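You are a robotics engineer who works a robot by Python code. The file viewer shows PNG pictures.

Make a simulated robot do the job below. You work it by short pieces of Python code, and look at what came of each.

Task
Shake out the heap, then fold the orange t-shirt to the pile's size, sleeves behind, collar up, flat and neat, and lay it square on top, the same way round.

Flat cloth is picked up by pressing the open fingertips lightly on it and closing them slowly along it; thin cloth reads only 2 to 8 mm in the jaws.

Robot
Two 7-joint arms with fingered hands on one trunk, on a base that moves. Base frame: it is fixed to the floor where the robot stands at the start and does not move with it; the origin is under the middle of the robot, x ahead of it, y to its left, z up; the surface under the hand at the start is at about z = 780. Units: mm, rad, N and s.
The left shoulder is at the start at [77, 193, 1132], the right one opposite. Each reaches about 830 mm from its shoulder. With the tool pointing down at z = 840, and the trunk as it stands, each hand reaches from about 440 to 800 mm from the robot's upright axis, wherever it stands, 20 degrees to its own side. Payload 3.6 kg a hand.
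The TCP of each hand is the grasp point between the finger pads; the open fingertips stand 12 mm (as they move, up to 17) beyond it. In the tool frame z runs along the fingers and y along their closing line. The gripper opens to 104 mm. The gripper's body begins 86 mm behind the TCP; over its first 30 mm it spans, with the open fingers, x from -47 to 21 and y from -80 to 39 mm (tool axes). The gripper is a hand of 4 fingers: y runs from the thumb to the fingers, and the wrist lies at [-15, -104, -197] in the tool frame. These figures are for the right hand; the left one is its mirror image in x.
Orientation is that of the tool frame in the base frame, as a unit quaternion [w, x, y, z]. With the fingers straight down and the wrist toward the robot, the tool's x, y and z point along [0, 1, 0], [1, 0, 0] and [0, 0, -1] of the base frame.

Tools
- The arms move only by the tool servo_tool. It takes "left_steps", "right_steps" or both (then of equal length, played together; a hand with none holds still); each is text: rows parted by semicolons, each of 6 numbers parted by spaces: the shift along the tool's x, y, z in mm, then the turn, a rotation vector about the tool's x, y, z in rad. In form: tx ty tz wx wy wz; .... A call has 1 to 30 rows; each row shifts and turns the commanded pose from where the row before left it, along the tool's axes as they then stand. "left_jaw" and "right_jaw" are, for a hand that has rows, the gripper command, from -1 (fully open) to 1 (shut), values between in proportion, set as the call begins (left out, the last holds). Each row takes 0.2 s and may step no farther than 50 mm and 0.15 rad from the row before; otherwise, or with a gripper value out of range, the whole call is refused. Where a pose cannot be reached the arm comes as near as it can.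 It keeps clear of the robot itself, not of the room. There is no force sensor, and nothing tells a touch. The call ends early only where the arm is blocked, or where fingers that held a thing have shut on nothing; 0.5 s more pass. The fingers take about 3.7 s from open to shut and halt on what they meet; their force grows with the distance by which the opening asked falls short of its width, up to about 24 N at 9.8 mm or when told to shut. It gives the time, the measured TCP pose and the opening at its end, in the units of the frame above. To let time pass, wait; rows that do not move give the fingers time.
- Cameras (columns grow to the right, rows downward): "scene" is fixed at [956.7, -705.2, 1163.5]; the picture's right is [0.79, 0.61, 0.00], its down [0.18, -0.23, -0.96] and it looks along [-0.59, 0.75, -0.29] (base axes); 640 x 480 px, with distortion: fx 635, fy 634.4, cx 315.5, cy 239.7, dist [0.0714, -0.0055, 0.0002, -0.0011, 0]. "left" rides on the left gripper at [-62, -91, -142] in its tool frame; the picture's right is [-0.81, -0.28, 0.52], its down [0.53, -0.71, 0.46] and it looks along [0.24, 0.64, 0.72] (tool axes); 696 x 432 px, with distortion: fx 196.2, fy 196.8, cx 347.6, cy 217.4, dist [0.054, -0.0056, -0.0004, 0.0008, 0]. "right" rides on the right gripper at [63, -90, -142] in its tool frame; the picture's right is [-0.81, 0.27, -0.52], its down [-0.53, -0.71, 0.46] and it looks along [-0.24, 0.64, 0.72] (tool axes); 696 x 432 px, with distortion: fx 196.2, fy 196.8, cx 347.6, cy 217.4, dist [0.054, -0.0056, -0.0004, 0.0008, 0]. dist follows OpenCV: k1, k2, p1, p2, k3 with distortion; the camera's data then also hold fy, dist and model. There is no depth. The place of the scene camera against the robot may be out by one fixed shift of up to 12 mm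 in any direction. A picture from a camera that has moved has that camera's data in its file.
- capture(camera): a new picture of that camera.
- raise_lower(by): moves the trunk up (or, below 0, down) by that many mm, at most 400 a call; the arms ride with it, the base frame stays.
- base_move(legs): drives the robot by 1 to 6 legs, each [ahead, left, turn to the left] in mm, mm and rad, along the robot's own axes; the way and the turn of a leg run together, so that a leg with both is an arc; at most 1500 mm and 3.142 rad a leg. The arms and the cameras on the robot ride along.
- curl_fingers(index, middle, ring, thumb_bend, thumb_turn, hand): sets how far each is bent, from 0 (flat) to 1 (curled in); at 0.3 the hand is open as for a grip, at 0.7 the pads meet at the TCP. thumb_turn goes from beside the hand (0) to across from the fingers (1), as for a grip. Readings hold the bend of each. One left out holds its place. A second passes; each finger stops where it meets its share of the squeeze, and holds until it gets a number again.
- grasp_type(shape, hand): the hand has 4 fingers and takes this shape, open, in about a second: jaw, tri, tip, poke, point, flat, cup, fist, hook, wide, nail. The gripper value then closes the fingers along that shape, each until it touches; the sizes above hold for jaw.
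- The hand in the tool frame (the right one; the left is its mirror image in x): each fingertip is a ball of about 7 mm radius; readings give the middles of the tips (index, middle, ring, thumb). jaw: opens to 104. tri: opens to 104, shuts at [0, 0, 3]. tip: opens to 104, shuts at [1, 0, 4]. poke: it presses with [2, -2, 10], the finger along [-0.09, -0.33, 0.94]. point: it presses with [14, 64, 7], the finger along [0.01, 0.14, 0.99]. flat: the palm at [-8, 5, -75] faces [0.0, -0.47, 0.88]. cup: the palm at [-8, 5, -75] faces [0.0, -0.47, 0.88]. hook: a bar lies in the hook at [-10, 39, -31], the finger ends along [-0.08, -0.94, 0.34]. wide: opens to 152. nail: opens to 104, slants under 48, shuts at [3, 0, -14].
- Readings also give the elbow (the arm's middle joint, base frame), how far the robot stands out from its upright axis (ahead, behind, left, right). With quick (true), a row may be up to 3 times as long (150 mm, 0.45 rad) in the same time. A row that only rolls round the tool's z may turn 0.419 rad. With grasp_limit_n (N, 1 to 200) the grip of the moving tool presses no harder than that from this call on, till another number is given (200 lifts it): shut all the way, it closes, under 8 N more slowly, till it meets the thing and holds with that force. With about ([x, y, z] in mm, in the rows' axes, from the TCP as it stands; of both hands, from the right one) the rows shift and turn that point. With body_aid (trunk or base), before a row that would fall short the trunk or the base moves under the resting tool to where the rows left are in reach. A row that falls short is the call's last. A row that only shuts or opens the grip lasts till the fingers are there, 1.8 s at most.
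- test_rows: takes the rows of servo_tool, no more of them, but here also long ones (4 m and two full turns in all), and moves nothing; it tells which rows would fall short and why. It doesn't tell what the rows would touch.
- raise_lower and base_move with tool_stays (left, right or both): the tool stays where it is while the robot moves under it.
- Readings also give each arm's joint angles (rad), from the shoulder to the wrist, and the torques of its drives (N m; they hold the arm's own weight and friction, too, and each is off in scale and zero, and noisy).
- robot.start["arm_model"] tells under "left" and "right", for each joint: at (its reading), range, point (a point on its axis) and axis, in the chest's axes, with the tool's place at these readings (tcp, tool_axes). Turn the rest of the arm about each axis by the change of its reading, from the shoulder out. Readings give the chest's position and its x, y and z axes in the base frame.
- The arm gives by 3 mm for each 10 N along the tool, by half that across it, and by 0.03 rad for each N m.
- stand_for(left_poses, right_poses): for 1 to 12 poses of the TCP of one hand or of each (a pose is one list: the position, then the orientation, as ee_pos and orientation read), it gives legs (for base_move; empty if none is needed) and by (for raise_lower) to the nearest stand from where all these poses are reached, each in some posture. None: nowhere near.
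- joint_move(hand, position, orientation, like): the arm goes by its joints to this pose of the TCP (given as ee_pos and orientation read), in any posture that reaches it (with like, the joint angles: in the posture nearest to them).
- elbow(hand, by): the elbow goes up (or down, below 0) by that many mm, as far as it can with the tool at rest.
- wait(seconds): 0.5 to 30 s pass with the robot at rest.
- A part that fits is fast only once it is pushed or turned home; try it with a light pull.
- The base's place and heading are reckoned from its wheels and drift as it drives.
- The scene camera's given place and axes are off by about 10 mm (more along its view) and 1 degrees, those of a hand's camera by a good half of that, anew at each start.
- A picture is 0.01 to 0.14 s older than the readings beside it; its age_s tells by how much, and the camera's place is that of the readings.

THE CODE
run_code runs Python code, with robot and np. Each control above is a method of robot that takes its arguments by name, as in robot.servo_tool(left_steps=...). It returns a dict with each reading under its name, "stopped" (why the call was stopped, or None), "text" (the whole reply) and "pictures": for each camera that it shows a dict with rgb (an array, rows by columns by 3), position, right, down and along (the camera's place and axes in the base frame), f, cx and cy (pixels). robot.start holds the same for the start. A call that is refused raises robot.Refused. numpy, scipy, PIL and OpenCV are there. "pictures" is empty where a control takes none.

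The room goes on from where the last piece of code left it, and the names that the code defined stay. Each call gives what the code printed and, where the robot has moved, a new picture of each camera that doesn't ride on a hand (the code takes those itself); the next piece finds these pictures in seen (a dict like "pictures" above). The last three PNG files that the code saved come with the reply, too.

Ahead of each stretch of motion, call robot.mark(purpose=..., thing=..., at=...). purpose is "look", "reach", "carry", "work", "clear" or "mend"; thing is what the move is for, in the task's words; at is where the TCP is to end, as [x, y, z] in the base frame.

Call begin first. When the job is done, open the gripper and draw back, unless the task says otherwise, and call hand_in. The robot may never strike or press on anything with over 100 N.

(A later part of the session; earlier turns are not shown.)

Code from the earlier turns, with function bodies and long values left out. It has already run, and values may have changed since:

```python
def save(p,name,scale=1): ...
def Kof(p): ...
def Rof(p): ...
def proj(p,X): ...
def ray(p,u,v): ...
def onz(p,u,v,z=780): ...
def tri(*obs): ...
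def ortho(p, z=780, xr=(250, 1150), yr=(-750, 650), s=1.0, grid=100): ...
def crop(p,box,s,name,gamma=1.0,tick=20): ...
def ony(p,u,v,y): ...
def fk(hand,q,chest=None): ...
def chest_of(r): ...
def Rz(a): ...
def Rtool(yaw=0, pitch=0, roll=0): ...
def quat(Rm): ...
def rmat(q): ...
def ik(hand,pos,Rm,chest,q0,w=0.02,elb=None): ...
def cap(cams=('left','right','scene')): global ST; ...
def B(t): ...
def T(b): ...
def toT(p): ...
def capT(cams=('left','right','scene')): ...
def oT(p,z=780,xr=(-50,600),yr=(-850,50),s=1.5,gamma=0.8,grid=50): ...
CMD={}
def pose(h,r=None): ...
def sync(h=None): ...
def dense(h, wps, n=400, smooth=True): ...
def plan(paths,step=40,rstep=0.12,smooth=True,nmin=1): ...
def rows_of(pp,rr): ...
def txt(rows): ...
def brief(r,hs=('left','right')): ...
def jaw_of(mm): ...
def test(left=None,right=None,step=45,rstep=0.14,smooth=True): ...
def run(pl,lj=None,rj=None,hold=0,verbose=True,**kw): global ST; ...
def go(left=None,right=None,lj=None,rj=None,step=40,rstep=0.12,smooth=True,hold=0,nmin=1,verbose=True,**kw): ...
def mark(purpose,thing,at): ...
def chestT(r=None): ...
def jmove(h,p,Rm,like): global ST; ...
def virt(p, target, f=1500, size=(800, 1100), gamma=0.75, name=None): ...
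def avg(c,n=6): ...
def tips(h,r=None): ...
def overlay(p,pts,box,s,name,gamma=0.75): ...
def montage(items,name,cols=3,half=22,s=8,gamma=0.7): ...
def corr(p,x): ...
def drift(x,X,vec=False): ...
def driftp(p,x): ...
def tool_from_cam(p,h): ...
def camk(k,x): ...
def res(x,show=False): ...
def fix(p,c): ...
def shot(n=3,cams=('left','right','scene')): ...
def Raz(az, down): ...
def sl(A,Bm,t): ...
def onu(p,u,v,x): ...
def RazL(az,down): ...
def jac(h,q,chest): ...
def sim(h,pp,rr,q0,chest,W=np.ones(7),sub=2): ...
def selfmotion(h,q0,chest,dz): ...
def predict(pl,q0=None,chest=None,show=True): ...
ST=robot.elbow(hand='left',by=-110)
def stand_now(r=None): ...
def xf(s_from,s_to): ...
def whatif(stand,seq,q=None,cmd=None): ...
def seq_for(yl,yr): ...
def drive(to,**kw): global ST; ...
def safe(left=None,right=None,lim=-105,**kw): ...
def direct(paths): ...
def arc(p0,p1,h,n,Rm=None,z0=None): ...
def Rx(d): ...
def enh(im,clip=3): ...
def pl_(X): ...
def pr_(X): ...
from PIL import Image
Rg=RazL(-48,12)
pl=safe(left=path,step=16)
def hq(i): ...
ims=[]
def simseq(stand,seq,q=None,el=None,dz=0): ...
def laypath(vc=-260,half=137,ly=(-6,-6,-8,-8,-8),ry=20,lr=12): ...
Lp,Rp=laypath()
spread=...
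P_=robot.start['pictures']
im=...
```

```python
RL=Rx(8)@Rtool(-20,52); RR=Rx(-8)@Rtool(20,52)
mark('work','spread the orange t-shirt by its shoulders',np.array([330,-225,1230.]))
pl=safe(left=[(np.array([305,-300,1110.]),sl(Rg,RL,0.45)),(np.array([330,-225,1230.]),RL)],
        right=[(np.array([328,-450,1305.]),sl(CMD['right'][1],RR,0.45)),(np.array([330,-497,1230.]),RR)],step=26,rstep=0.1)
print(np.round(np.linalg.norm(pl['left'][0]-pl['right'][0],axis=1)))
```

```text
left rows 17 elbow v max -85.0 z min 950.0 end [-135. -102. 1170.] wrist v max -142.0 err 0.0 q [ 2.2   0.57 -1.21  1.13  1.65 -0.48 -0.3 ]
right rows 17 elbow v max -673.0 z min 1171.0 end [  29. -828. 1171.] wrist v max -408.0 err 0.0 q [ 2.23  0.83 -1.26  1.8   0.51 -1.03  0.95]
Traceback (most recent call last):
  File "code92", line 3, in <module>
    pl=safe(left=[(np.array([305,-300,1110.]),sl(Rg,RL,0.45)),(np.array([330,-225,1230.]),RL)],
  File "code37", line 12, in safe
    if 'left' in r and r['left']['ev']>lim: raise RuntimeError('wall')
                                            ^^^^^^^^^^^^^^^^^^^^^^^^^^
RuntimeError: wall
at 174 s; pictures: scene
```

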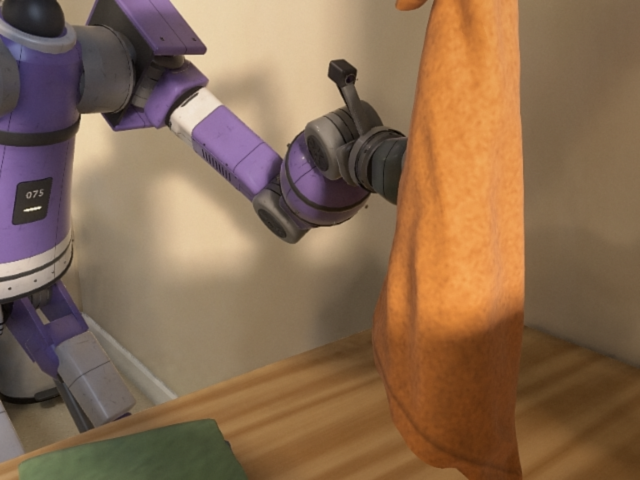

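```python
mark('work','spread the orange t-shirt by its shoulders',np.array([306,-376,1042.]))
drive((-310,-580,0.22),tool_stays='both')
print(ST['stands out'])
for el in (0,-40,-70):
    o,q=simseq(stand_now(),[('elbow','left',el),('spread',{'left':[(np.array([320,-290,1110.]),sl(Rg,RL,0.45)),(np.array([385,-190,1225.]),RL)],'right':[(np.array([345,-430,1305.]),sl(CMD['right'][1],RR,0.45)),(np.array([385,-462,1225.]),RR)]}),('top',{'left':Lp[:1],'right':Rp[:1]}),('lay',{'left':Lp[1:],'right':Rp[1:]})]) if el else simseq(stand_now(),[('spread',{'left':[(np.array([320,-290,1110.]),sl(Rg,RL,0.45)),(np.array([385,-190,1225.]),RL)],'right':[(np.array([345,-430,1305.]),sl(CMD['right'][1],RR,0.45)),(np.array([385,-462,1225.]),RR)]})])
    print(el)
    for n,d in o:
        for h in d: print('   ',n,h,d[h])
```

```text
stand [-3.13361e+02 -5.84220e+02  2.12000e-01] None
left T [ 308.2 -378.3 1042. ] err [0. 0. 0.] 0.0 open 0.0 elbow [-128. -195.  926.] q [ 1.17  0.53 -0.49  1.93  0.41 -0.82  1.83]
right T [ 321.6 -400.9 1320.7] err [0. 0. 0.] 0.0 open 0.0 elbow [  86. -671. 1238.] q [ 2.43  0.02 -1.34  1.36  0.12 -1.68  1.26]
t 176.5 stopped None trunk [-366.0, 170.0]
[680.0, 270.0, 410.0, 260.0]
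0
    spread left {'err': np.float64(0.0), 'ev': -103, 'wv': -107, 'ez': 942, 'wr': 511, 'er': 447, 'q': [2.06, 0.7, -0.87, 1.01, 1.75, -0.7, -0.65]}
    spread right {'err': np.float64(0.0), 'ev': -681, 'wv': -408, 'ez': 1176, 'wr': 450, 'er': 414, 'q': [2.22, 0.47, -1.27, 1.62, 0.38, -1.11, 1.02]}
-40
    spread left {'err': np.float64(0.0), 'ev': -135, 'wv': -107, 'ez': 897, 'wr': 511, 'er': 392, 'q': [1.95, 0.6, -0.54, 1.01, 1.49, -0.85, -0.64]}
    spread right {'err': np.float64(0.0), 'ev': -681, 'wv': -408, 'ez': 1176, 'wr': 450, 'er': 414, 'q': [2.22, 0.47, -1.27, 1.62, 0.38, -1.11, 1.02]}
    top left {'err': np.float64(0.1), 'ev': -170, 'wv': -89, 'ez': 1114, 'wr': 705, 'er': 483, 'q': [2.0, 0.42, -0.43, 0.54, 1.56, -0.58, -1.15]}
    top right {'err': np.float64(0.0), 'ev': -728, 'wv': -482, 'ez': 1156, 'wr': 523, 'er': 451, 'q': [2.16, 0.22, -1.34, 1.18, 0.16, -0.83, 1.06]}
    lay left {'err': np.float64(0.2), 'ev': -66, 'wv': -92, 'ez': 1027, 'wr': 506, 'er': 494, 'q': [0.49, 1.73, -0.66, 2.12, -0.1, -0.32, 1.4]}
    lay right {'err': np.float64(0.0), 'ev': -659, 'wv': -426, 'ez': 973, 'wr': 270, 'er': 392, 'q': [1.72, -0.02, -1.83, 2.0, 0.38, -1.93, 1.73]}
-70
    spread left {'err': np.float64(0.0), 'ev': -171, 'wv': -107, 'ez': 879, 'wr': 511, 'er': 343, 'q': [1.9, 0.5, -0.3, 1.01, 1.3, -0.97, -0.67]}
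    spread right {'err': np.float64(0.0), 'ev': -681, 'wv': -408, 'ez': 1176, 'wr': 450, 'er': 414, 'q': [2.22, 0.47, -1.27, 1.62, 0.38, -1.11, 1.02]}
    top left {'err': np.float64(0.1), 'ev': -187, 'wv': -89, 'ez': 1102, 'wr': 705, 'er': 479, 'q': [1.98, 0.36, -0.22, 0.54, 1.37, -0.63, -1.16]}
    top right {'err': np.float64(0.0), 'ev': -728, 'wv': -482, 'ez': 1156, 'wr': 523, 'er': 451, 'q': [2.16, 0.22, -1.34, 1.18, 0.16, -0.83, 1.06]}
    lay left {'err': np.float64(0.0), 'ev': -113, 'wv': -92, 'ez': 964, 'wr': 506, 'er': 462, 'q': [-0.02, 0.99, 0.36, 2.12, 0.91, -0.74, -0.13]}
    lay right {'err': np.float64(0.0), 'ev': -659, 'wv': -426, 'ez': 973, 'wr': 270, 'er': 392, 'q': [1.72, -0.02, -1.83, 2.0, 0.38, -1.93, 1.73]}
at 177 s; pictures: scene
```

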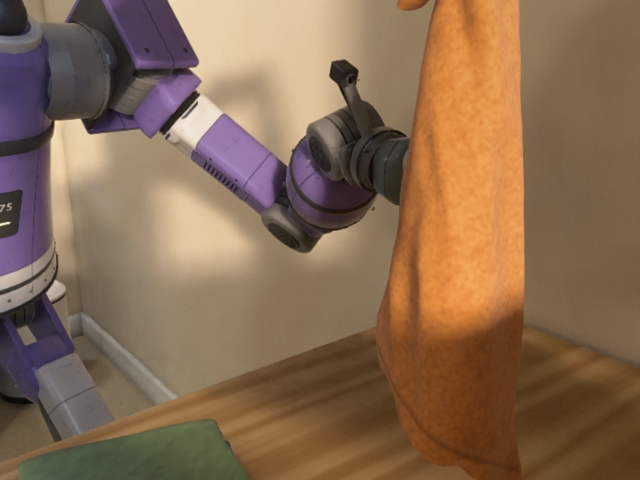

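```python
SP={'left':[(np.array([320,-290,1110.]),sl(Rg,RL,0.45)),(np.array([385,-190,1225.]),RL)],'right':[(np.array([345,-430,1305.]),sl(CMD['right'][1],RR,0.45)),(np.array([385,-462,1225.]),RR)]}
for el in (-80,-90,-100):
    o,q=simseq(stand_now(),[('elbow','left',el),('spread',SP),('top',{'left':Lp[:1],'right':Rp[:1]}),('lay',{'left':Lp[1:],'right':Rp[1:]})])
    print(el,selfmotion('left',ST['left_joint angles'],chestT(),el))
    for n,d in o: print('   ',n,d['left'])
```

```text
-80 (array([ 1.0294967 ,  0.02470714, -0.03751868,  1.92903531,  0.43602052,
       -1.06081545,  1.1953399 ]), array([-109.53447205, -333.7754033 ,  871.91576178]))
    spread {'err': np.float64(0.0), 'ev': -171, 'wv': -107, 'ez': 879, 'wr': 511, 'er': 343, 'q': [1.9, 0.5, -0.3, 1.01, 1.3, -0.97, -0.67]}
    top {'err': np.float64(0.1), 'ev': -187, 'wv': -89, 'ez': 1102, 'wr': 705, 'er': 479, 'q': [1.98, 0.36, -0.22, 0.54, 1.37, -0.63, -1.16]}
    lay {'err': np.float64(0.0), 'ev': -113, 'wv': -92, 'ez': 964, 'wr': 506, 'er': 462, 'q': [-0.02, 0.99, 0.36, 2.12, 0.91, -0.74, -0.13]}
-90 (array([ 1.0294967 ,  0.02470714, -0.03751868,  1.92903531,  0.43602052,
       -1.06081545,  1.1953399 ]), array([-109.53447205, -333.7754033 ,  871.91576178]))
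    spread {'err': np.float64(0.0), 'ev': -171, 'wv': -107, 'ez': 879, 'wr': 511, 'er': 343, 'q': [1.9, 0.5, -0.3, 1.01, 1.3, -0.97, -0.67]}
    top {'err': np.float64(0.1), 'ev': -187, 'wv': -89, 'ez': 1102, 'wr': 705, 'er': 479, 'q': [1.98, 0.36, -0.22, 0.54, 1.37, -0.63, -1.16]}
    lay {'err': np.float64(0.0), 'ev': -113, 'wv': -92, 'ez': 964, 'wr': 506, 'er': 462, 'q': [-0.02, 0.99, 0.36, 2.12, 0.91, -0.74, -0.13]}
-100 (array([ 1.0294967 ,  0.02470714, -0.03751868,  1.92903531,  0.43602052,
       -1.06081545,  1.1953399 ]), array([-109.53447205, -333.7754033 ,  871.91576178]))
    spread {'err': np.float64(0.0), 'ev': -171, 'wv': -107, 'ez': 879, 'wr': 511, 'er': 343, 'q': [1.9, 0.5, -0.3, 1.01, 1.3, -0.97, -0.67]}
    top {'err': np.float64(0.1), 'ev': -187, 'wv': -89, 'ez': 1102, 'wr': 705, 'er': 479, 'q': [1.98, 0.36, -0.22, 0.54, 1.37, -0.63, -1.16]}
    lay {'err': np.float64(0.0), 'ev': -113, 'wv': -92, 'ez': 964, 'wr': 506, 'er': 462, 'q': [-0.02, 0.99, 0.36, 2.12, 0.91, -0.74, -0.13]}
at 177 s; pictures: none, as the robot has not moved
```

```python
mark('work','spread the orange t-shirt by its shoulders',np.array([385,-190,1225.]))
ST=robot.elbow(hand='left',by=-50); brief(ST,['left'])
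pl=safe(**SP,step=26,rstep=0.1)
print(np.round(np.linalg.norm(pl['left'][0]-pl['right'][0],axis=1)))
r=run(pl)
Q=shot(3)
Image.fromarray(np.vstack([Q['left']['rgb'],Q['right']['rgb']]).astype(np.uint8)).resize((1044,1296)).save('lr.png')
```

```text
left T [ 308.8 -378.2 1041.6] err [ 0.6  0.1 -0.4] 0.0 open 0.0 elbow [-117. -292.  877.] q [ 1.04  0.17 -0.16  1.93  0.45 -0.99  1.36]
t 177.9 stopped None trunk [-366.0, 170.0]
left rows 17 elbow v max -150.0 z min 885.0 end [ -45. -168. 1109.] wrist v max -107.0 err 0.0 q [ 1.92  0.56 -0.44  1.01  1.41 -0.9  -0.65]
right rows 17 elbow v max -679.0 z min 1176.0 end [ 109. -806. 1176.] wrist v max -406.0 err 0.0 q [ 2.22  0.47 -1.27  1.62  0.38 -1.12  1.02]
[280. 274. 268. 262. 256. 251. 247. 243. 241. 238. 237. 236. 236. 239.
 243. 250. 260. 272.]
left T [ 385.3 -190.6 1224.2] err [ 0.3 -0.6 -0.8] 0.007 open 0.0 elbow [ -45. -167. 1110.] q [ 1.93  0.56 -0.45  1.02  1.41 -0.89 -0.64]
right T [ 385.2 -462.5 1224.8] err [ 0.2 -0.5 -0.2] 0.004 open 0.0 elbow [ 110. -806. 1174.] q [ 2.22  0.46 -1.26  1.62  0.39 -1.12  1.01]
t 182.0 stopped None trunk [-366.0, 170.0]
at 183 s; pictures: scene, lr.png
```

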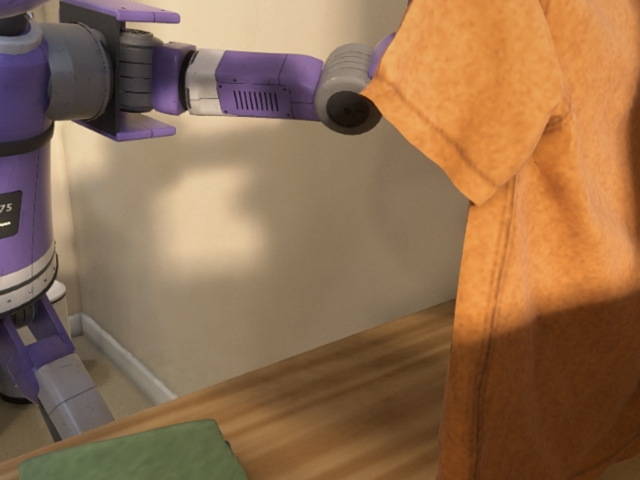

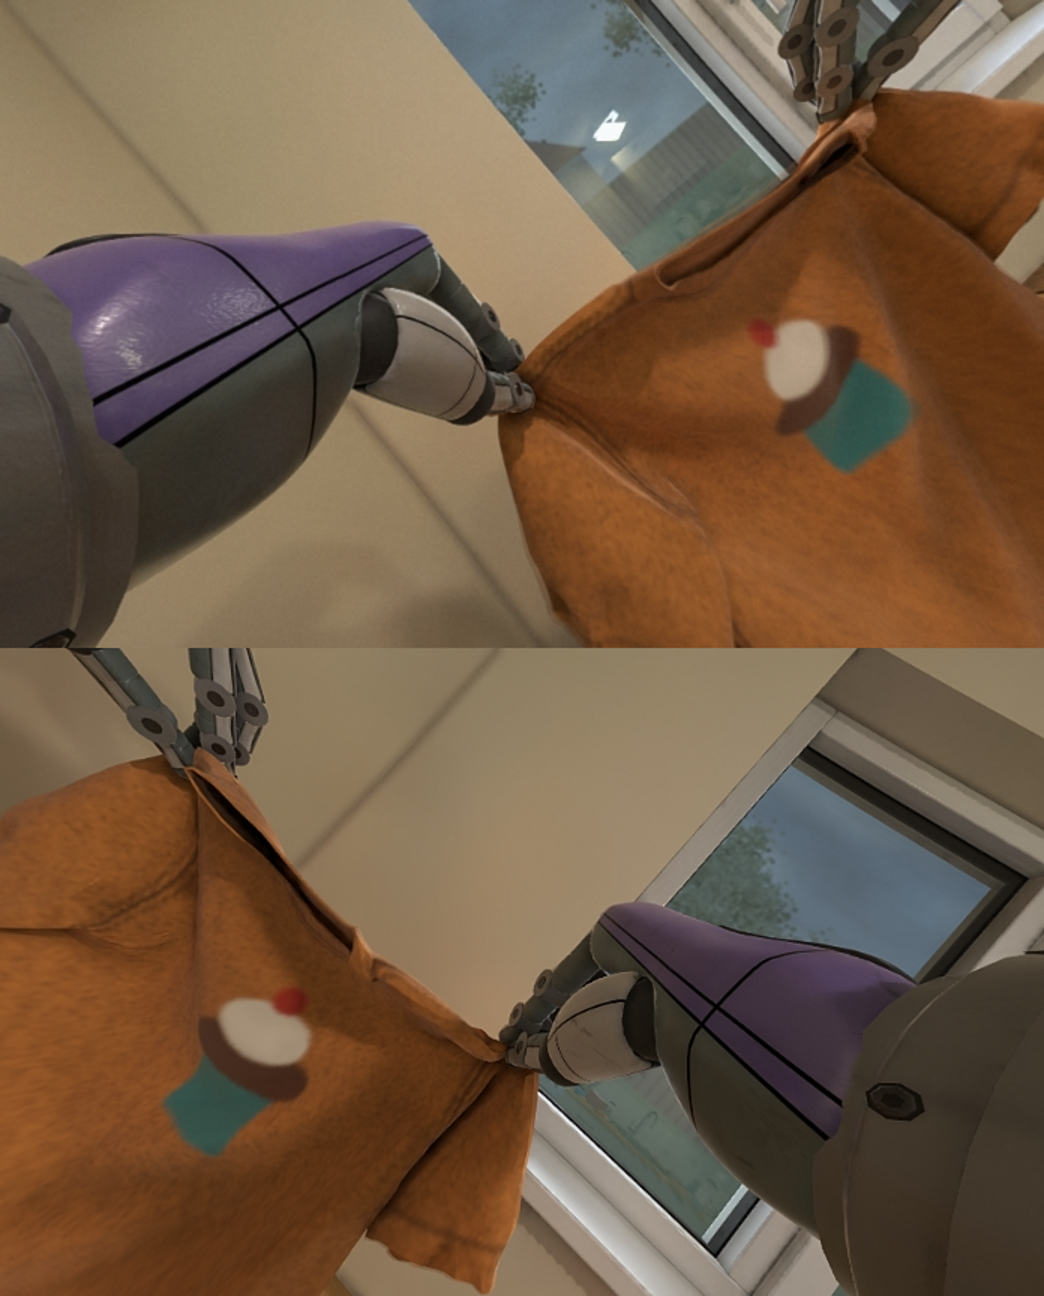

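```python
Q=shot(3);Q36=Q
V=virt(Q['left'],np.array([385,-330,1130.]),f=420,size=(1100,1000),name='vl.png',gamma=0.65)
V2=virt(Q['right'],np.array([385,-320,1130.]),f=420,size=(1100,1000),name='vr.png',gamma=0.65)
save(Q['scene'],'s.png',2)
```

```text
at 184 s; pictures: vl.png, vr.png, s.png
```

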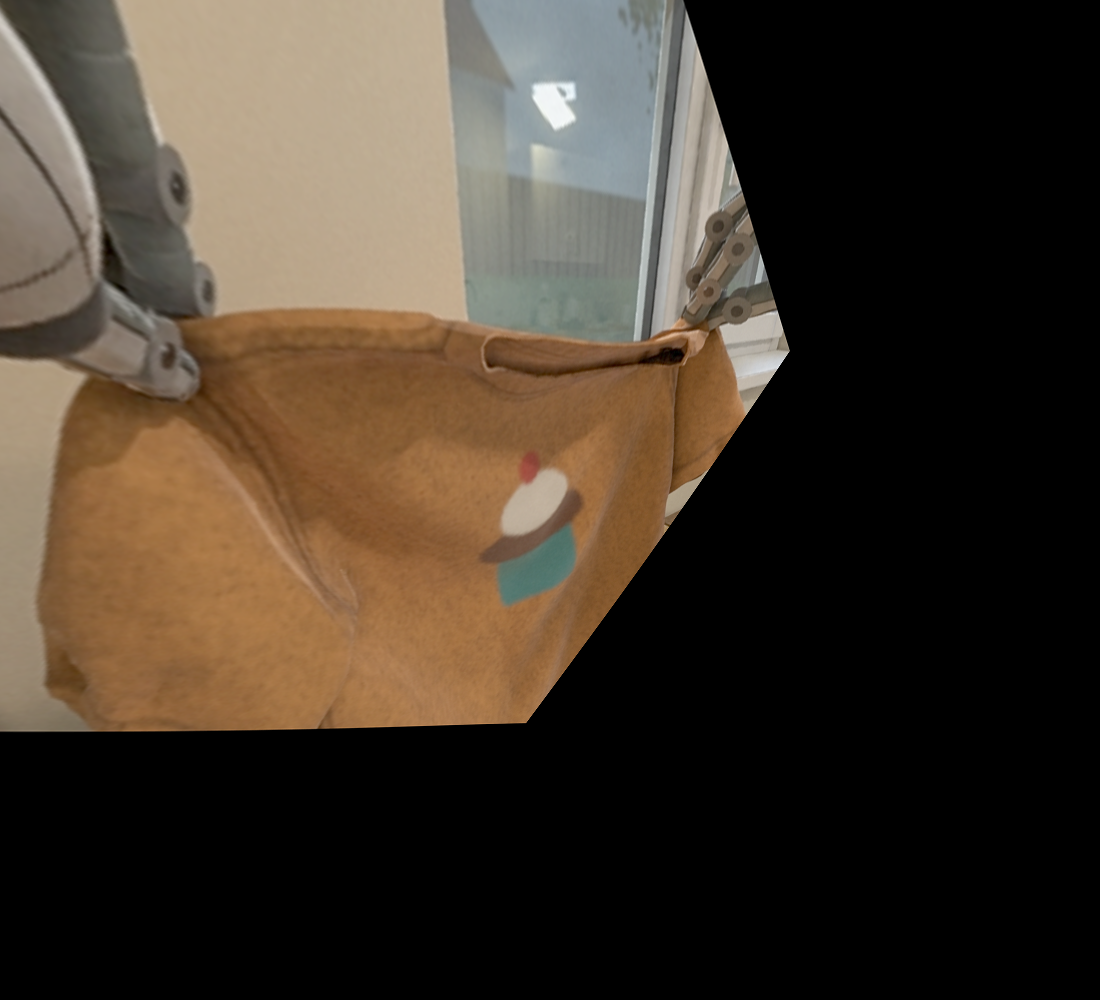

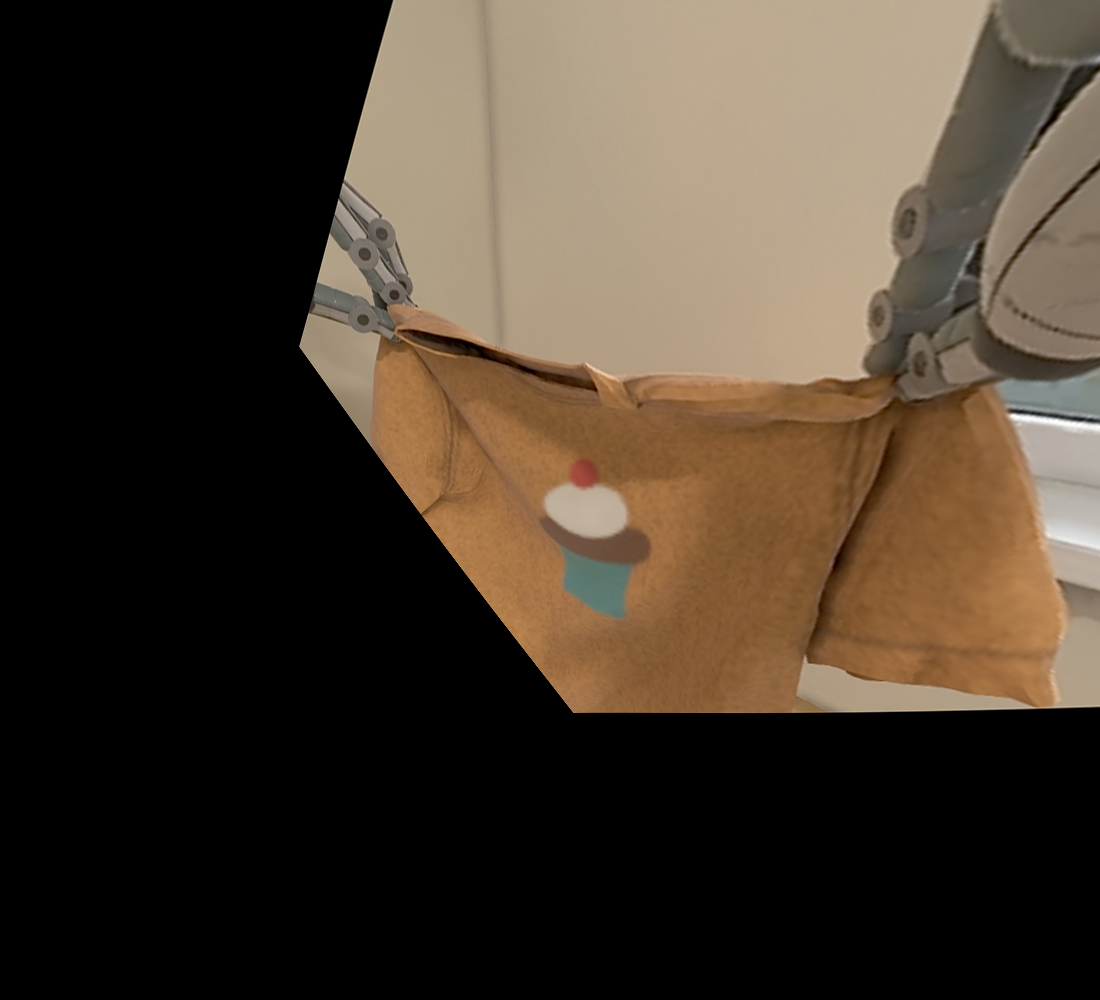

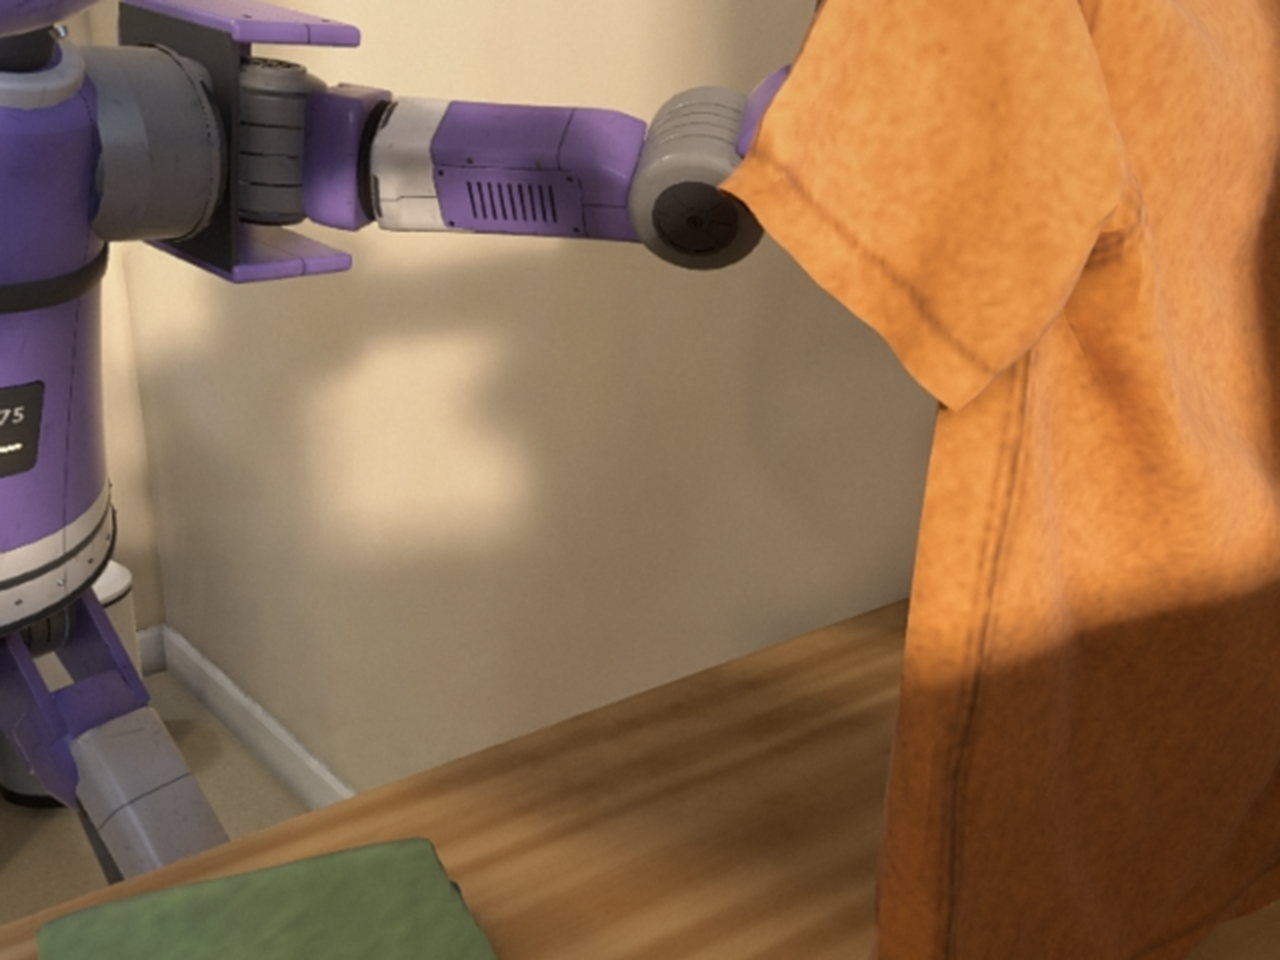

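```python
crop(Q['right'],(200,160,400,432),5,'cr.png',gamma=0.6)
crop(Q['left'],(420,0,696,220),5,'cl.png',gamma=0.6)
L=Q['left'];R_=Q['right']
for nm,a,b in (('cherry',(530,467),(583,473)),('cup bl',(505,604),(565,587)),('cup br',(577,572),(627,617)),('neck L',(484,352),(392,312)),('neck R',(686,345),(586,364))):
    print(nm,tri((V,*a),(V2,*b)))
```

```text
cherry (array([ 403.5, -330.3, 1143.9]), [0.1, 0.1])
cup bl (array([ 412. , -313.2, 1045. ]), [0.7, 0.7])
cup br (array([ 401.8, -368.7, 1053.2]), [1.2, 1.2])
neck L (array([ 335.7, -263.4, 1226. ]), [5.7, 5.7])
neck R (array([ 339.2, -371.6, 1216.3]), [2.8, 2.8])
at 184 s; pictures: cr.png, cl.png
```

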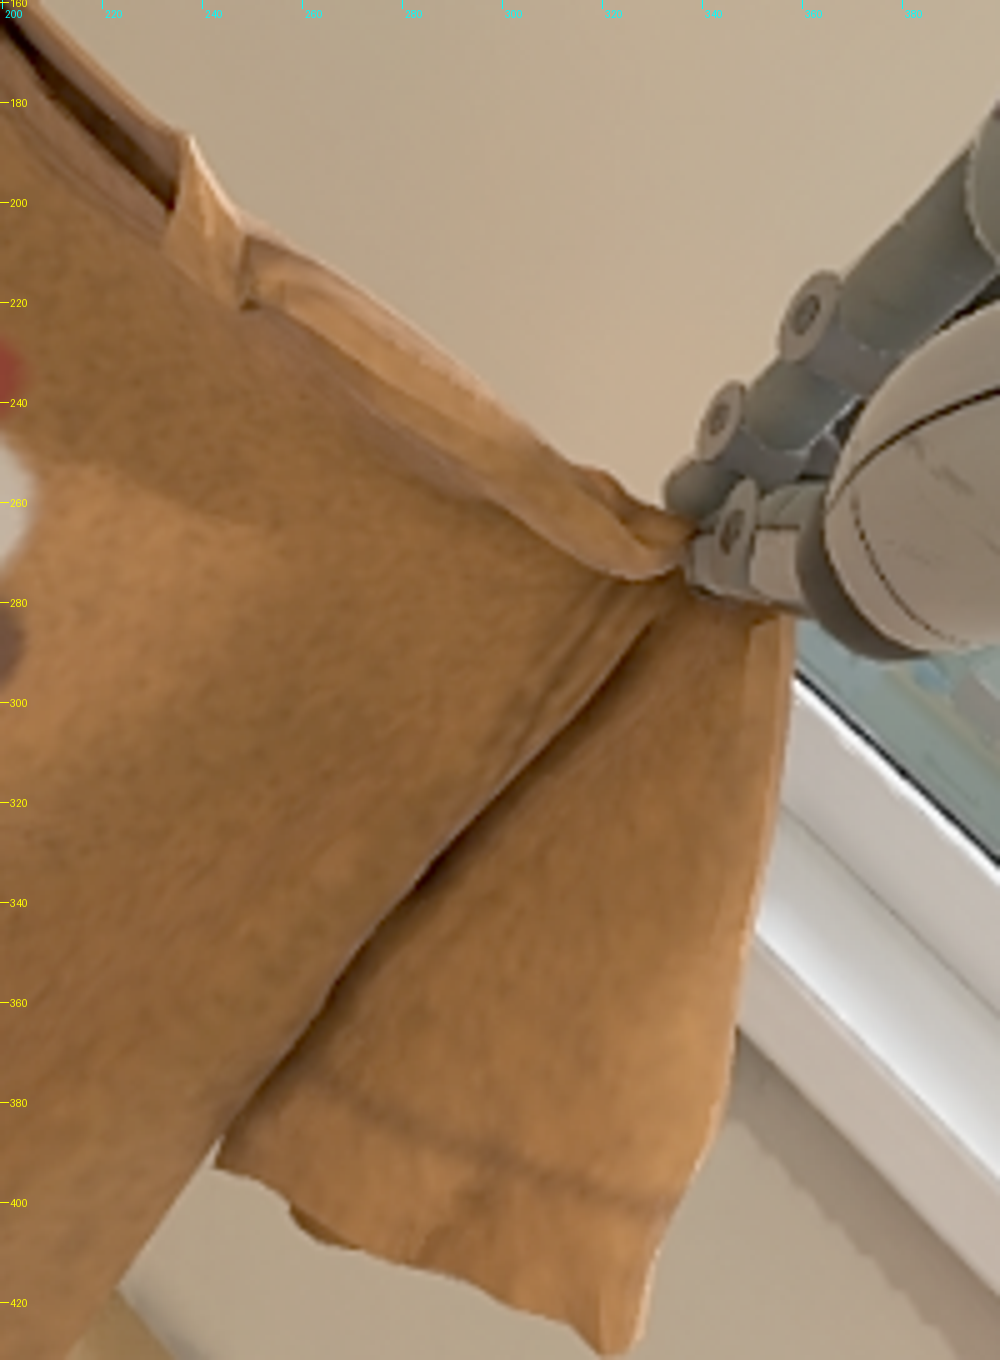

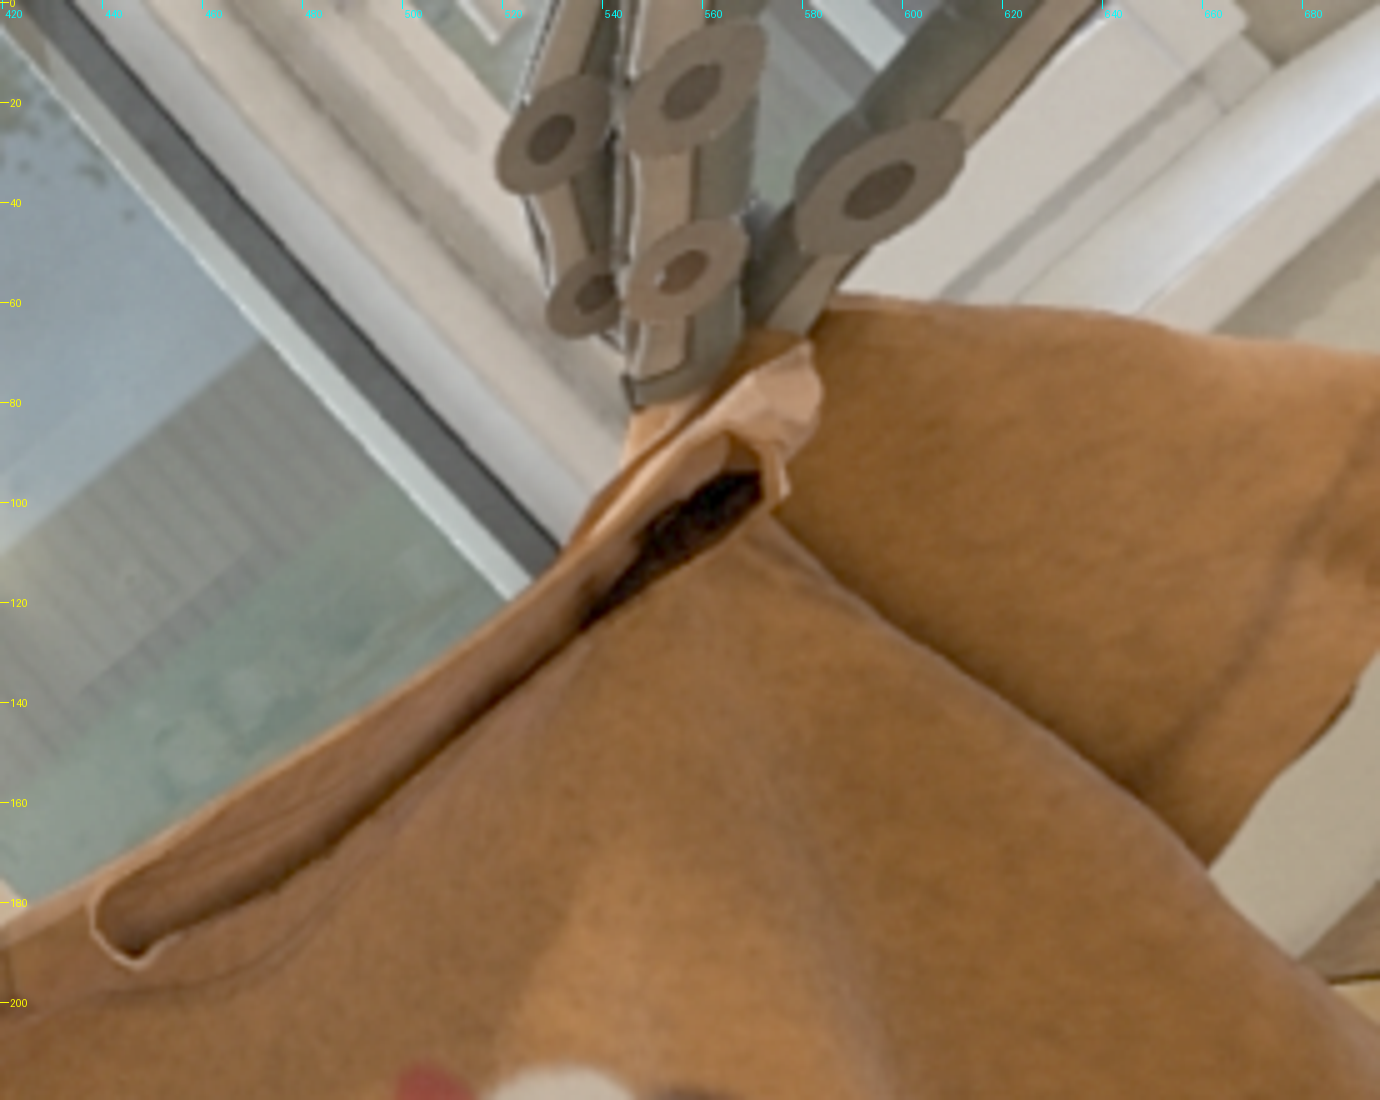

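```python
Va=virt(Q['left'],np.array([400,-185,1090.]),f=700,size=(700,800),gamma=0.65)
Vb=virt(Q['right'],np.array([400,-185,1090.]),f=1300,size=(700,800),gamma=0.65)
Image.fromarray(np.hstack([enh(Va['rgb'],3),enh(Vb['rgb'],3)])).save('ab.png')
print(tri((V,355,612),(V2,447,495)))
```

```text
(array([ 388. , -220.8, 1104.5]), [3.5, 3.5])
at 184 s; pictures: ab.png
```

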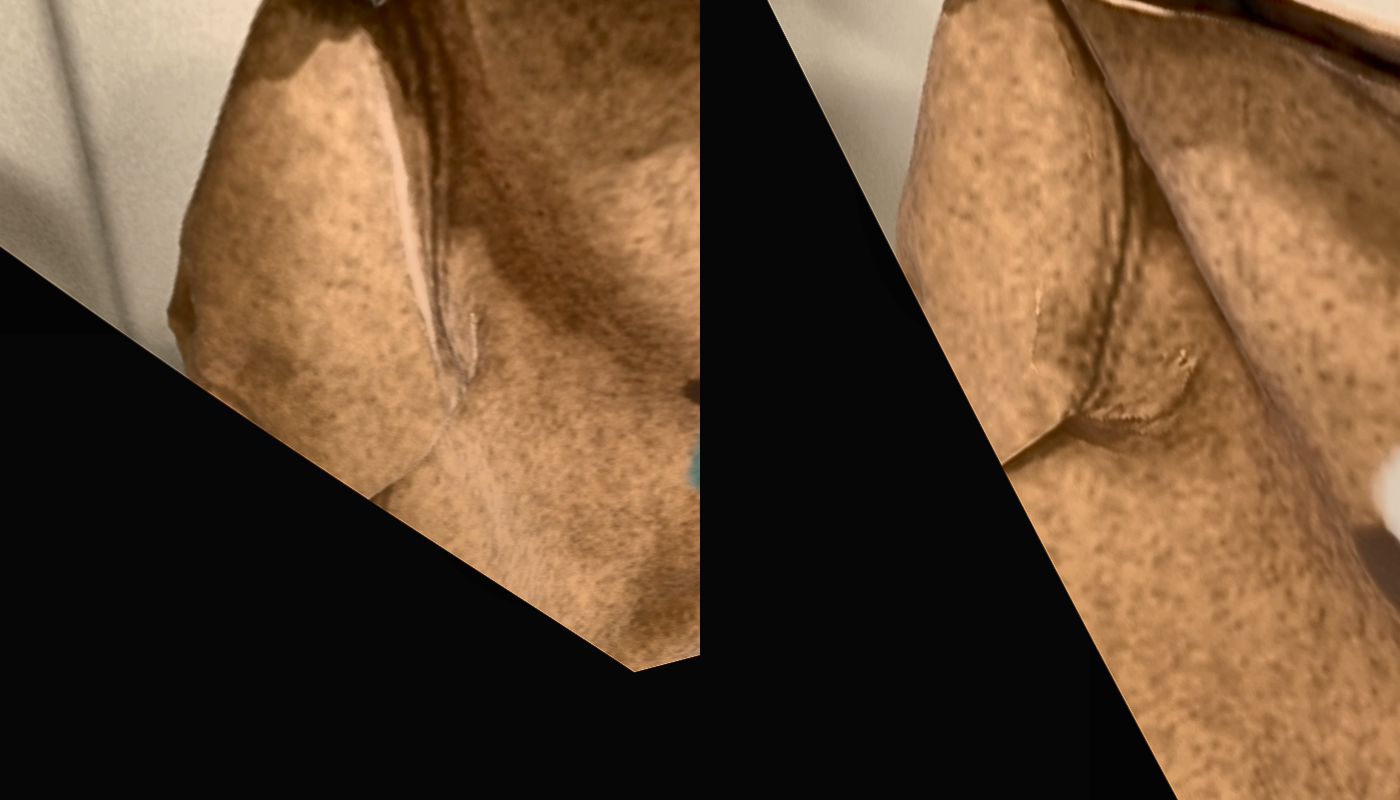

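```python
def laypath(vc=-262,half=141):
    W=[(450,1195,58),(395,1150,52),(228,945,33),(98,830,18),(38,806,14)]
    ly=(-6,-6,-8,-10,-10); lr=(10,12,18,20,14)
    Lp=[(np.array([u,vc+half-3,z]),Rx(a)@Rtool(y,p)) for (u,z,p),y,a in zip(W,ly,lr)]
    Rp=[(np.array([u,vc-half-3,z]),Rx(-a)@Rtool(14,p)) for (u,z,p),a in zip(W,(8,8,10,10,8))]
    return Lp,Rp
Lp,Rp=laypath()
for el in (0,-40,-70):
    seq=([('elbow','left',el)] if el else [])+[('top',{'left':Lp[:1],'right':Rp[:1]}),('lay',{'left':Lp[1:],'right':Rp[1:]})]
    o,q=simseq(stand_now(),seq)
    print(el)
    for n,d in o:
        for h in d: print('   ',n,h,d[h])
print(np.round(onz(Q['scene'],600,470,830)),np.round(onu(Q['scene'],600,470,400)),np.round(onu(Q['scene'],640,452,400)))
```

```text
0
    top left {'err': np.float64(0.0), 'ev': -175, 'wv': -89, 'ez': 1108, 'wr': 703, 'er': 484, 'q': [1.97, 0.42, -0.37, 0.62, 1.46, -0.6, -1.04]}
    top right {'err': np.float64(0.0), 'ev': -724, 'wv': -471, 'ez': 1151, 'wr': 518, 'er': 451, 'q': [2.14, 0.21, -1.33, 1.22, 0.05, -0.98, 1.17]}
    lay left {'err': np.float64(0.0), 'ev': -78, 'wv': -92, 'ez': 1006, 'wr': 504, 'er': 492, 'q': [-0.35, 1.3, 0.45, 2.13, 0.73, -0.48, 0.25]}
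    lay right {'err': np.float64(0.0), 'ev': -652, 'wv': -432, 'ez': 973, 'wr': 259, 'er': 397, 'q': [1.79, -0.04, -1.9, 2.02, 0.44, -1.96, 1.95]}
-40
    top left {'err': np.float64(0.0), 'ev': -214, 'wv': -89, 'ez': 1093, 'wr': 703, 'er': 475, 'q': [1.95, 0.3, 0.06, 0.61, 1.09, -0.73, -1.1]}
    top right {'err': np.float64(0.0), 'ev': -724, 'wv': -471, 'ez': 1151, 'wr': 518, 'er': 451, 'q': [2.14, 0.21, -1.33, 1.22, 0.05, -0.98, 1.17]}
    lay left {'err': np.float64(0.0), 'ev': -184, 'wv': -92, 'ez': 874, 'wr': 504, 'er': 372, 'q': [0.24, 0.56, 0.48, 2.13, 0.9, -1.15, -0.56]}
    lay right {'err': np.float64(0.0), 'ev': -652, 'wv': -432, 'ez': 973, 'wr': 259, 'er': 397, 'q': [1.79, -0.04, -1.9, 2.02, 0.44, -1.96, 1.95]}
-70
    top left {'err': np.float64(0.0), 'ev': -214, 'wv': -89, 'ez': 1093, 'wr': 703, 'er': 475, 'q': [1.95, 0.3, 0.06, 0.61, 1.09, -0.73, -1.1]}
    top right {'err': np.float64(0.0), 'ev': -724, 'wv': -471, 'ez': 1151, 'wr': 518, 'er': 451, 'q': [2.14, 0.21, -1.33, 1.22, 0.05, -0.98, 1.17]}
    lay left {'err': np.float64(0.0), 'ev': -184, 'wv': -92, 'ez': 874, 'wr': 504, 'er': 372, 'q': [0.24, 0.56, 0.48, 2.13, 0.9, -1.15, -0.56]}
    lay right {'err': np.float64(0.0), 'ev': -652, 'wv': -432, 'ez': 973, 'wr': 259, 'er': 397, 'q': [1.79, -0.04, -1.9, 2.02, 0.44, -1.96, 1.95]}
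[ 400. -286.  830.] [ 400. -286.  830.] [ 400. -216.  817.]
at 184 s; pictures: none, as the robot has not moved
```

```python
mark('carry','lay the orange t-shirt face down on the table',np.array([38,-117,806.]))
ST=robot.elbow(hand='left',by=-40); brief(ST,['left'])
def laypath(vm=-258,half=141):
    W=[(452,1218,58),(425,1182,55),(378,1140,52),(192,960,36),(88,860,22),(38,806,14)]
    ly=(-6,-6,-6,-8,-10,-10); lr=(12,12,13,18,20,12)
    Lp=[(np.array([u,vm+half,z]),Rx(a)@Rtool(y,p)) for (u,z,p),y,a in zip(W,ly,lr)]
    Rp=[(np.array([u,vm-half,z]),Rx(-a)@Rtool(14,p)) for (u,z,p),a in zip(W,(8,8,8,10,10,8))]
    return Lp,Rp
Lp,Rp=laypath()
pl=safe(left=Lp,right=Rp,step=27,rstep=0.1)
print(len(pl['left'][0]))
```

```text
left T [ 385.4 -190.5 1224.4] err [ 0.4 -0.5 -0.6] 0.007 open 0.0 elbow [ -22. -199. 1094.] q [ 1.87  0.4  -0.11  1.02  1.13 -1.06 -0.7 ]
t 185.1 stopped None trunk [-366.0, 170.0]
left rows 26 elbow v max -206.0 z min 1130.0 end [ -11. -214. 1160.] wrist v max -62.0 err 526.6 q [ 2.27  0.27  2.41  0.14 -1.17 -0.68 -1.68]
right rows 26 elbow v max -650.0 z min 1015.0 end [  76. -650. 1018.] wrist v max -426.0 err 0.0 q [ 1.76 -0.05 -1.88  2.    0.41 -1.97  1.92]
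27
at 186 s; pictures: scene
```

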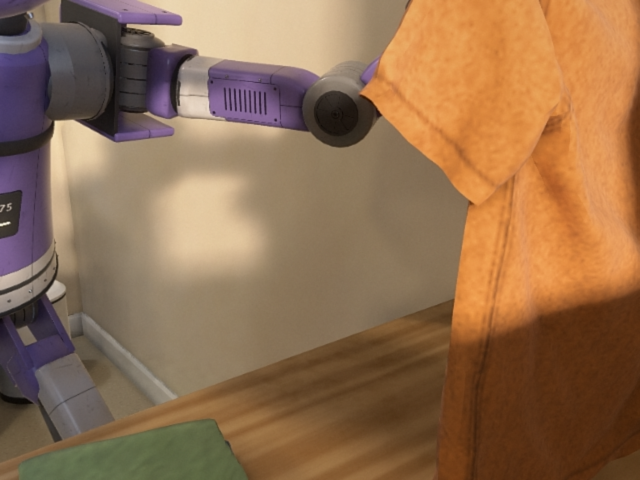

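```python
def laypath(vm=-258,half=141):
    W=[(438,1212,58),(413,1180,55),(370,1140,52),(188,960,36),(86,860,22),(38,806,14)]
    ly=(-4,-4,-5,-8,-10,-10); lr=(12,12,13,18,20,12)
    Lp=[(np.array([u,vm+half,z]),Rx(a)@Rtool(y,p)) for (u,z,p),y,a in zip(W,ly,lr)]
    Rp=[(np.array([u,vm-half,z]),Rx(-a)@Rtool(14,p)) for (u,z,p),a in zip(W,(8,8,8,10,10,8))]
    return Lp,Rp
Lp,Rp=laypath()
pl=safe(left=Lp,right=Rp,step=27,rstep=0.1)
r=predict(pl,show=False)
for i in range(0,len(r['left']['E']),2): print(pl['left'][0][i+1].round(),r['left']['E'][i].round(),r['left']['W'][i].round(),r['right']['E'][i].round())
```

```text
left rows 25 elbow v max -155.0 z min 897.0 end [-372. -193.  897.] wrist v max -82.0 err 0.0 q [ 0.2   0.65  0.47  2.09  0.97 -1.07 -0.51]
right rows 25 elbow v max -650.0 z min 1017.0 end [  76. -650. 1018.] wrist v max -426.0 err 0.0 q [ 1.76 -0.05 -1.87  2.    0.41 -1.97  1.91]
[ 415. -157. 1224.] [ -15. -206. 1120.] [ 206.  -90. 1267.] [ 114. -768. 1172.]
[ 437. -119. 1215.] [ -13. -210. 1119.] [ 218.  -85. 1241.] [ 114. -723. 1164.]
[ 413. -117. 1180.] [ -31. -197. 1062.] [ 193.  -93. 1213.] [ 116. -730. 1147.]
[ 374. -117. 1144.] [ -61. -182. 1018.] [ 156.  -93. 1188.] [ 117. -740. 1131.]
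[ 336. -117. 1107.] [ -94. -170.  986.] [ 121.  -95. 1165.] [ 116. -743. 1115.]
[ 298. -117. 1070.] [-130. -161.  959.] [  87.  -97. 1140.] [ 115. -740. 1099.]
[ 261. -117. 1032.] [-169. -156.  939.] [  54. -100. 1116.] [ 112. -734. 1081.]
[ 223. -117.  995.] [-209. -155.  923.] [  21. -103. 1090.] [ 107. -724. 1061.]
[ 186. -117.  958.] [-249. -158.  910.] [ -10. -107. 1065.] [ 100. -712. 1040.]
[ 147. -117.  921.] [-285. -163.  904.] [ -38. -113. 1046.] [  90. -699. 1017.]
[ 109. -117.  884.] [-320. -172.  899.] [ -64. -120. 1025.] [ 100. -668. 1077.]
[  73. -117.  846.] [-350. -183.  897.] [ -87. -121. 1002.] [  89. -656. 1048.]
[  38. -117.  806.] [-372. -193.  897.] [-106. -112.  977.] [  76. -650. 1018.]
at 186 s; pictures: scene
```

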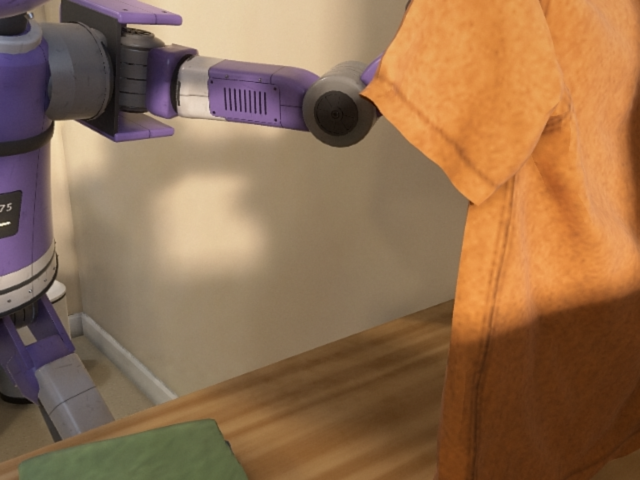

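```python
pl=safe(left=Lp[:1],right=Rp[:1],step=16,rstep=0.07)
r=run(pl)
Q=shot(2)
pl=safe(left=Lp[1:],right=Rp[1:],step=26,rstep=0.1)
Image.fromarray(np.vstack([Q['left']['rgb'],Q['right']['rgb']]).astype(np.uint8)).resize((1044,1296)).save('lr.png')
```

```text
left rows 6 elbow v max -200.0 z min 1094.0 end [ -13. -210. 1106.] wrist v max -90.0 err 0.0 q [ 1.92  0.36 -0.08  0.74  1.09 -0.71 -0.96]
right rows 6 elbow v max -720.0 z min 1161.0 end [ 114. -720. 1161.] wrist v max -464.0 err 0.0 q [ 2.18  0.2  -1.32  1.24  0.09 -1.02  1.15]
left T [ 438.4 -116.7 1212. ] err [ 0.4  0.3 -0. ] 0.003 open 0.0 elbow [ -13. -211. 1106.] q [ 1.93  0.36 -0.08  0.73  1.1  -0.71 -0.96]
right T [ 438.7 -398.9 1211.6] err [ 0.7  0.1 -0.4] 0.003 open 0.0 elbow [ 114. -720. 1162.] q [ 2.18  0.2  -1.33  1.24  0.09 -1.01  1.15]
t 187.4 stopped None trunk [-366.0, 170.0]
left rows 22 elbow v max -155.0 z min 895.0 end [-372. -193.  895.] wrist v max -92.0 err 0.0 q [ 0.21  0.65  0.47  2.1   0.97 -1.08 -0.51]
right rows 22 elbow v max -650.0 z min 1015.0 end [  76. -650. 1015.] wrist v max -426.0 err 0.0 q [ 1.75 -0.05 -1.87  2.    0.41 -1.97  1.91]
at 188 s; pictures: scene, lr.png
```

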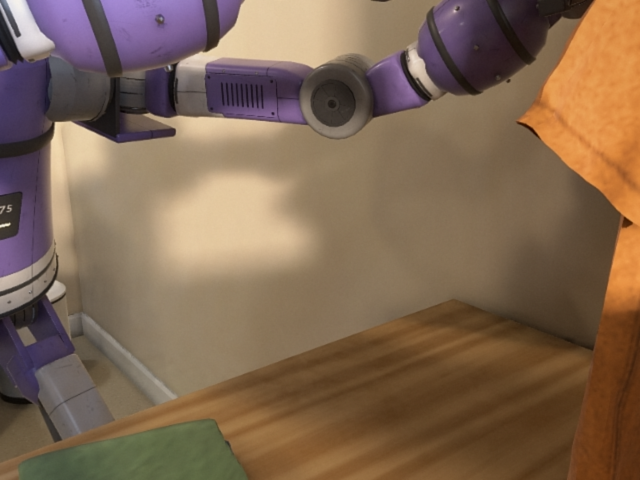

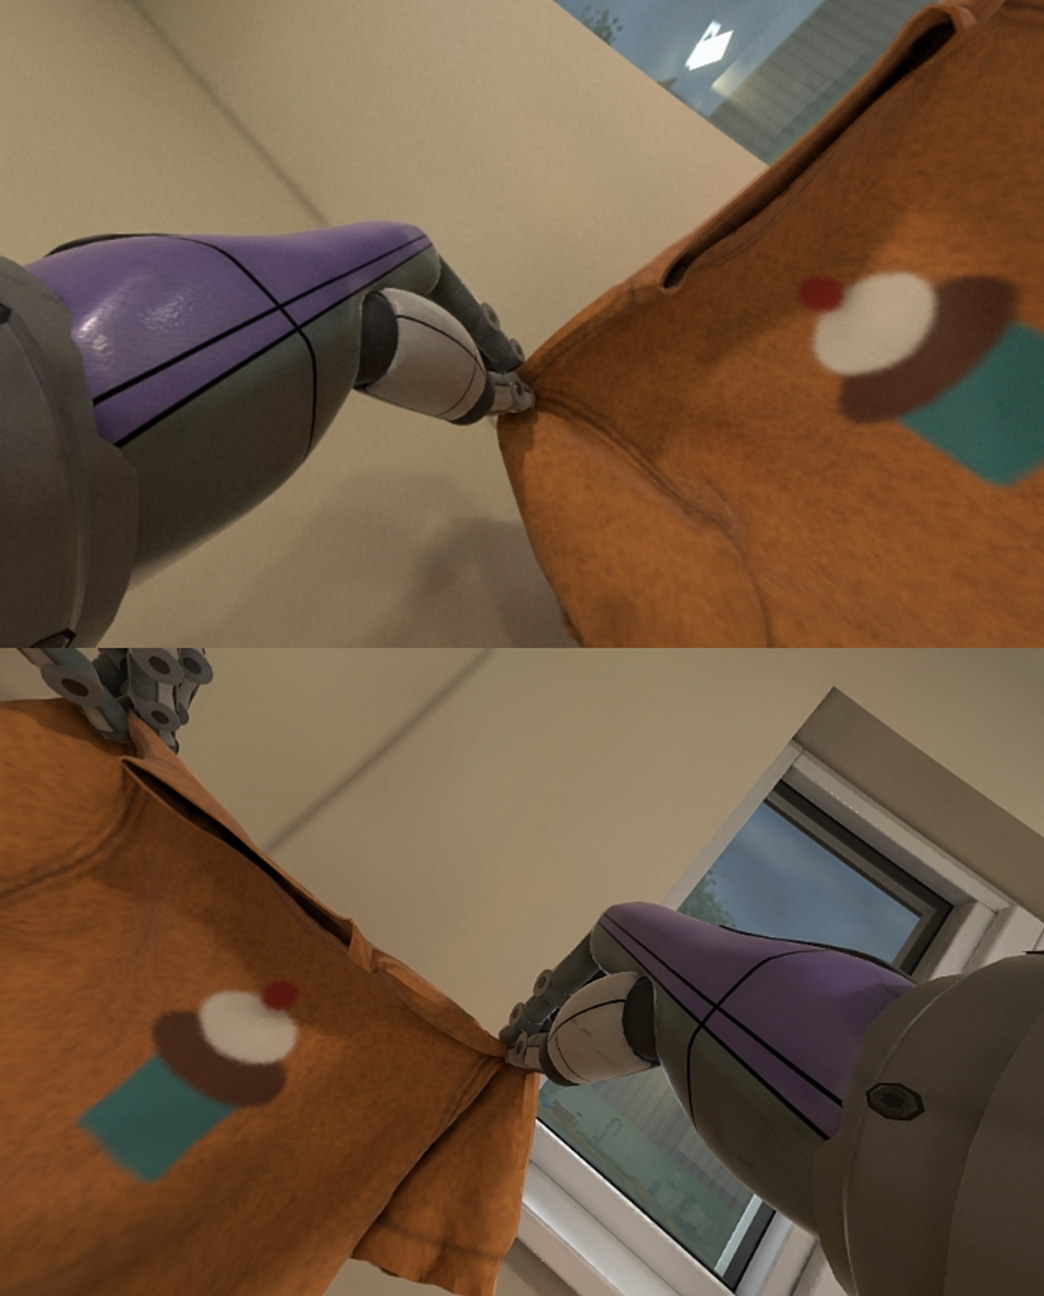

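```python
print([np.round(onu(Q['scene'],570,478,u)) for u in (430,445,460)])
r=run(pl)
Q=shot(3); Q37=Q
save(Q['scene'],'s.png',2)
Image.fromarray(np.vstack([Q['left']['rgb'],Q['right']['rgb']]).astype(np.uint8)).resize((1044,1296)).save('lr.png')
a=oT(Q['left'],z=786,xr=(-50,480),yr=(-560,20),s=1.2); b=oT(Q['right'],z=786,xr=(-50,480),yr=(-560,20),s=1.2)
Image.fromarray(np.hstack([np.array(a),np.array(b)])).save('top.png')
```

```text
[array([ 430., -392.,  890.]), array([ 445., -422.,  913.]), array([ 460., -452.,  936.])]
left T [  37.4 -117.5  806.1] err [-0.6 -0.5  0.1] 0.007 open 0.0 elbow [-370. -196.  894.] q [ 0.21  0.64  0.48  2.09  0.97 -1.09 -0.52]
right T [  39.5 -399.9  805.5] err [ 1.5 -0.9 -0.5] 0.007 open 0.0 elbow [  68. -660.  993.] q [ 1.66 -0.02 -1.81  2.    0.31 -2.    1.8 ]
t 193.7 stopped None trunk [-366.0, 170.0]
at 194 s; pictures: scene, s.png, lr.png, top.png
```

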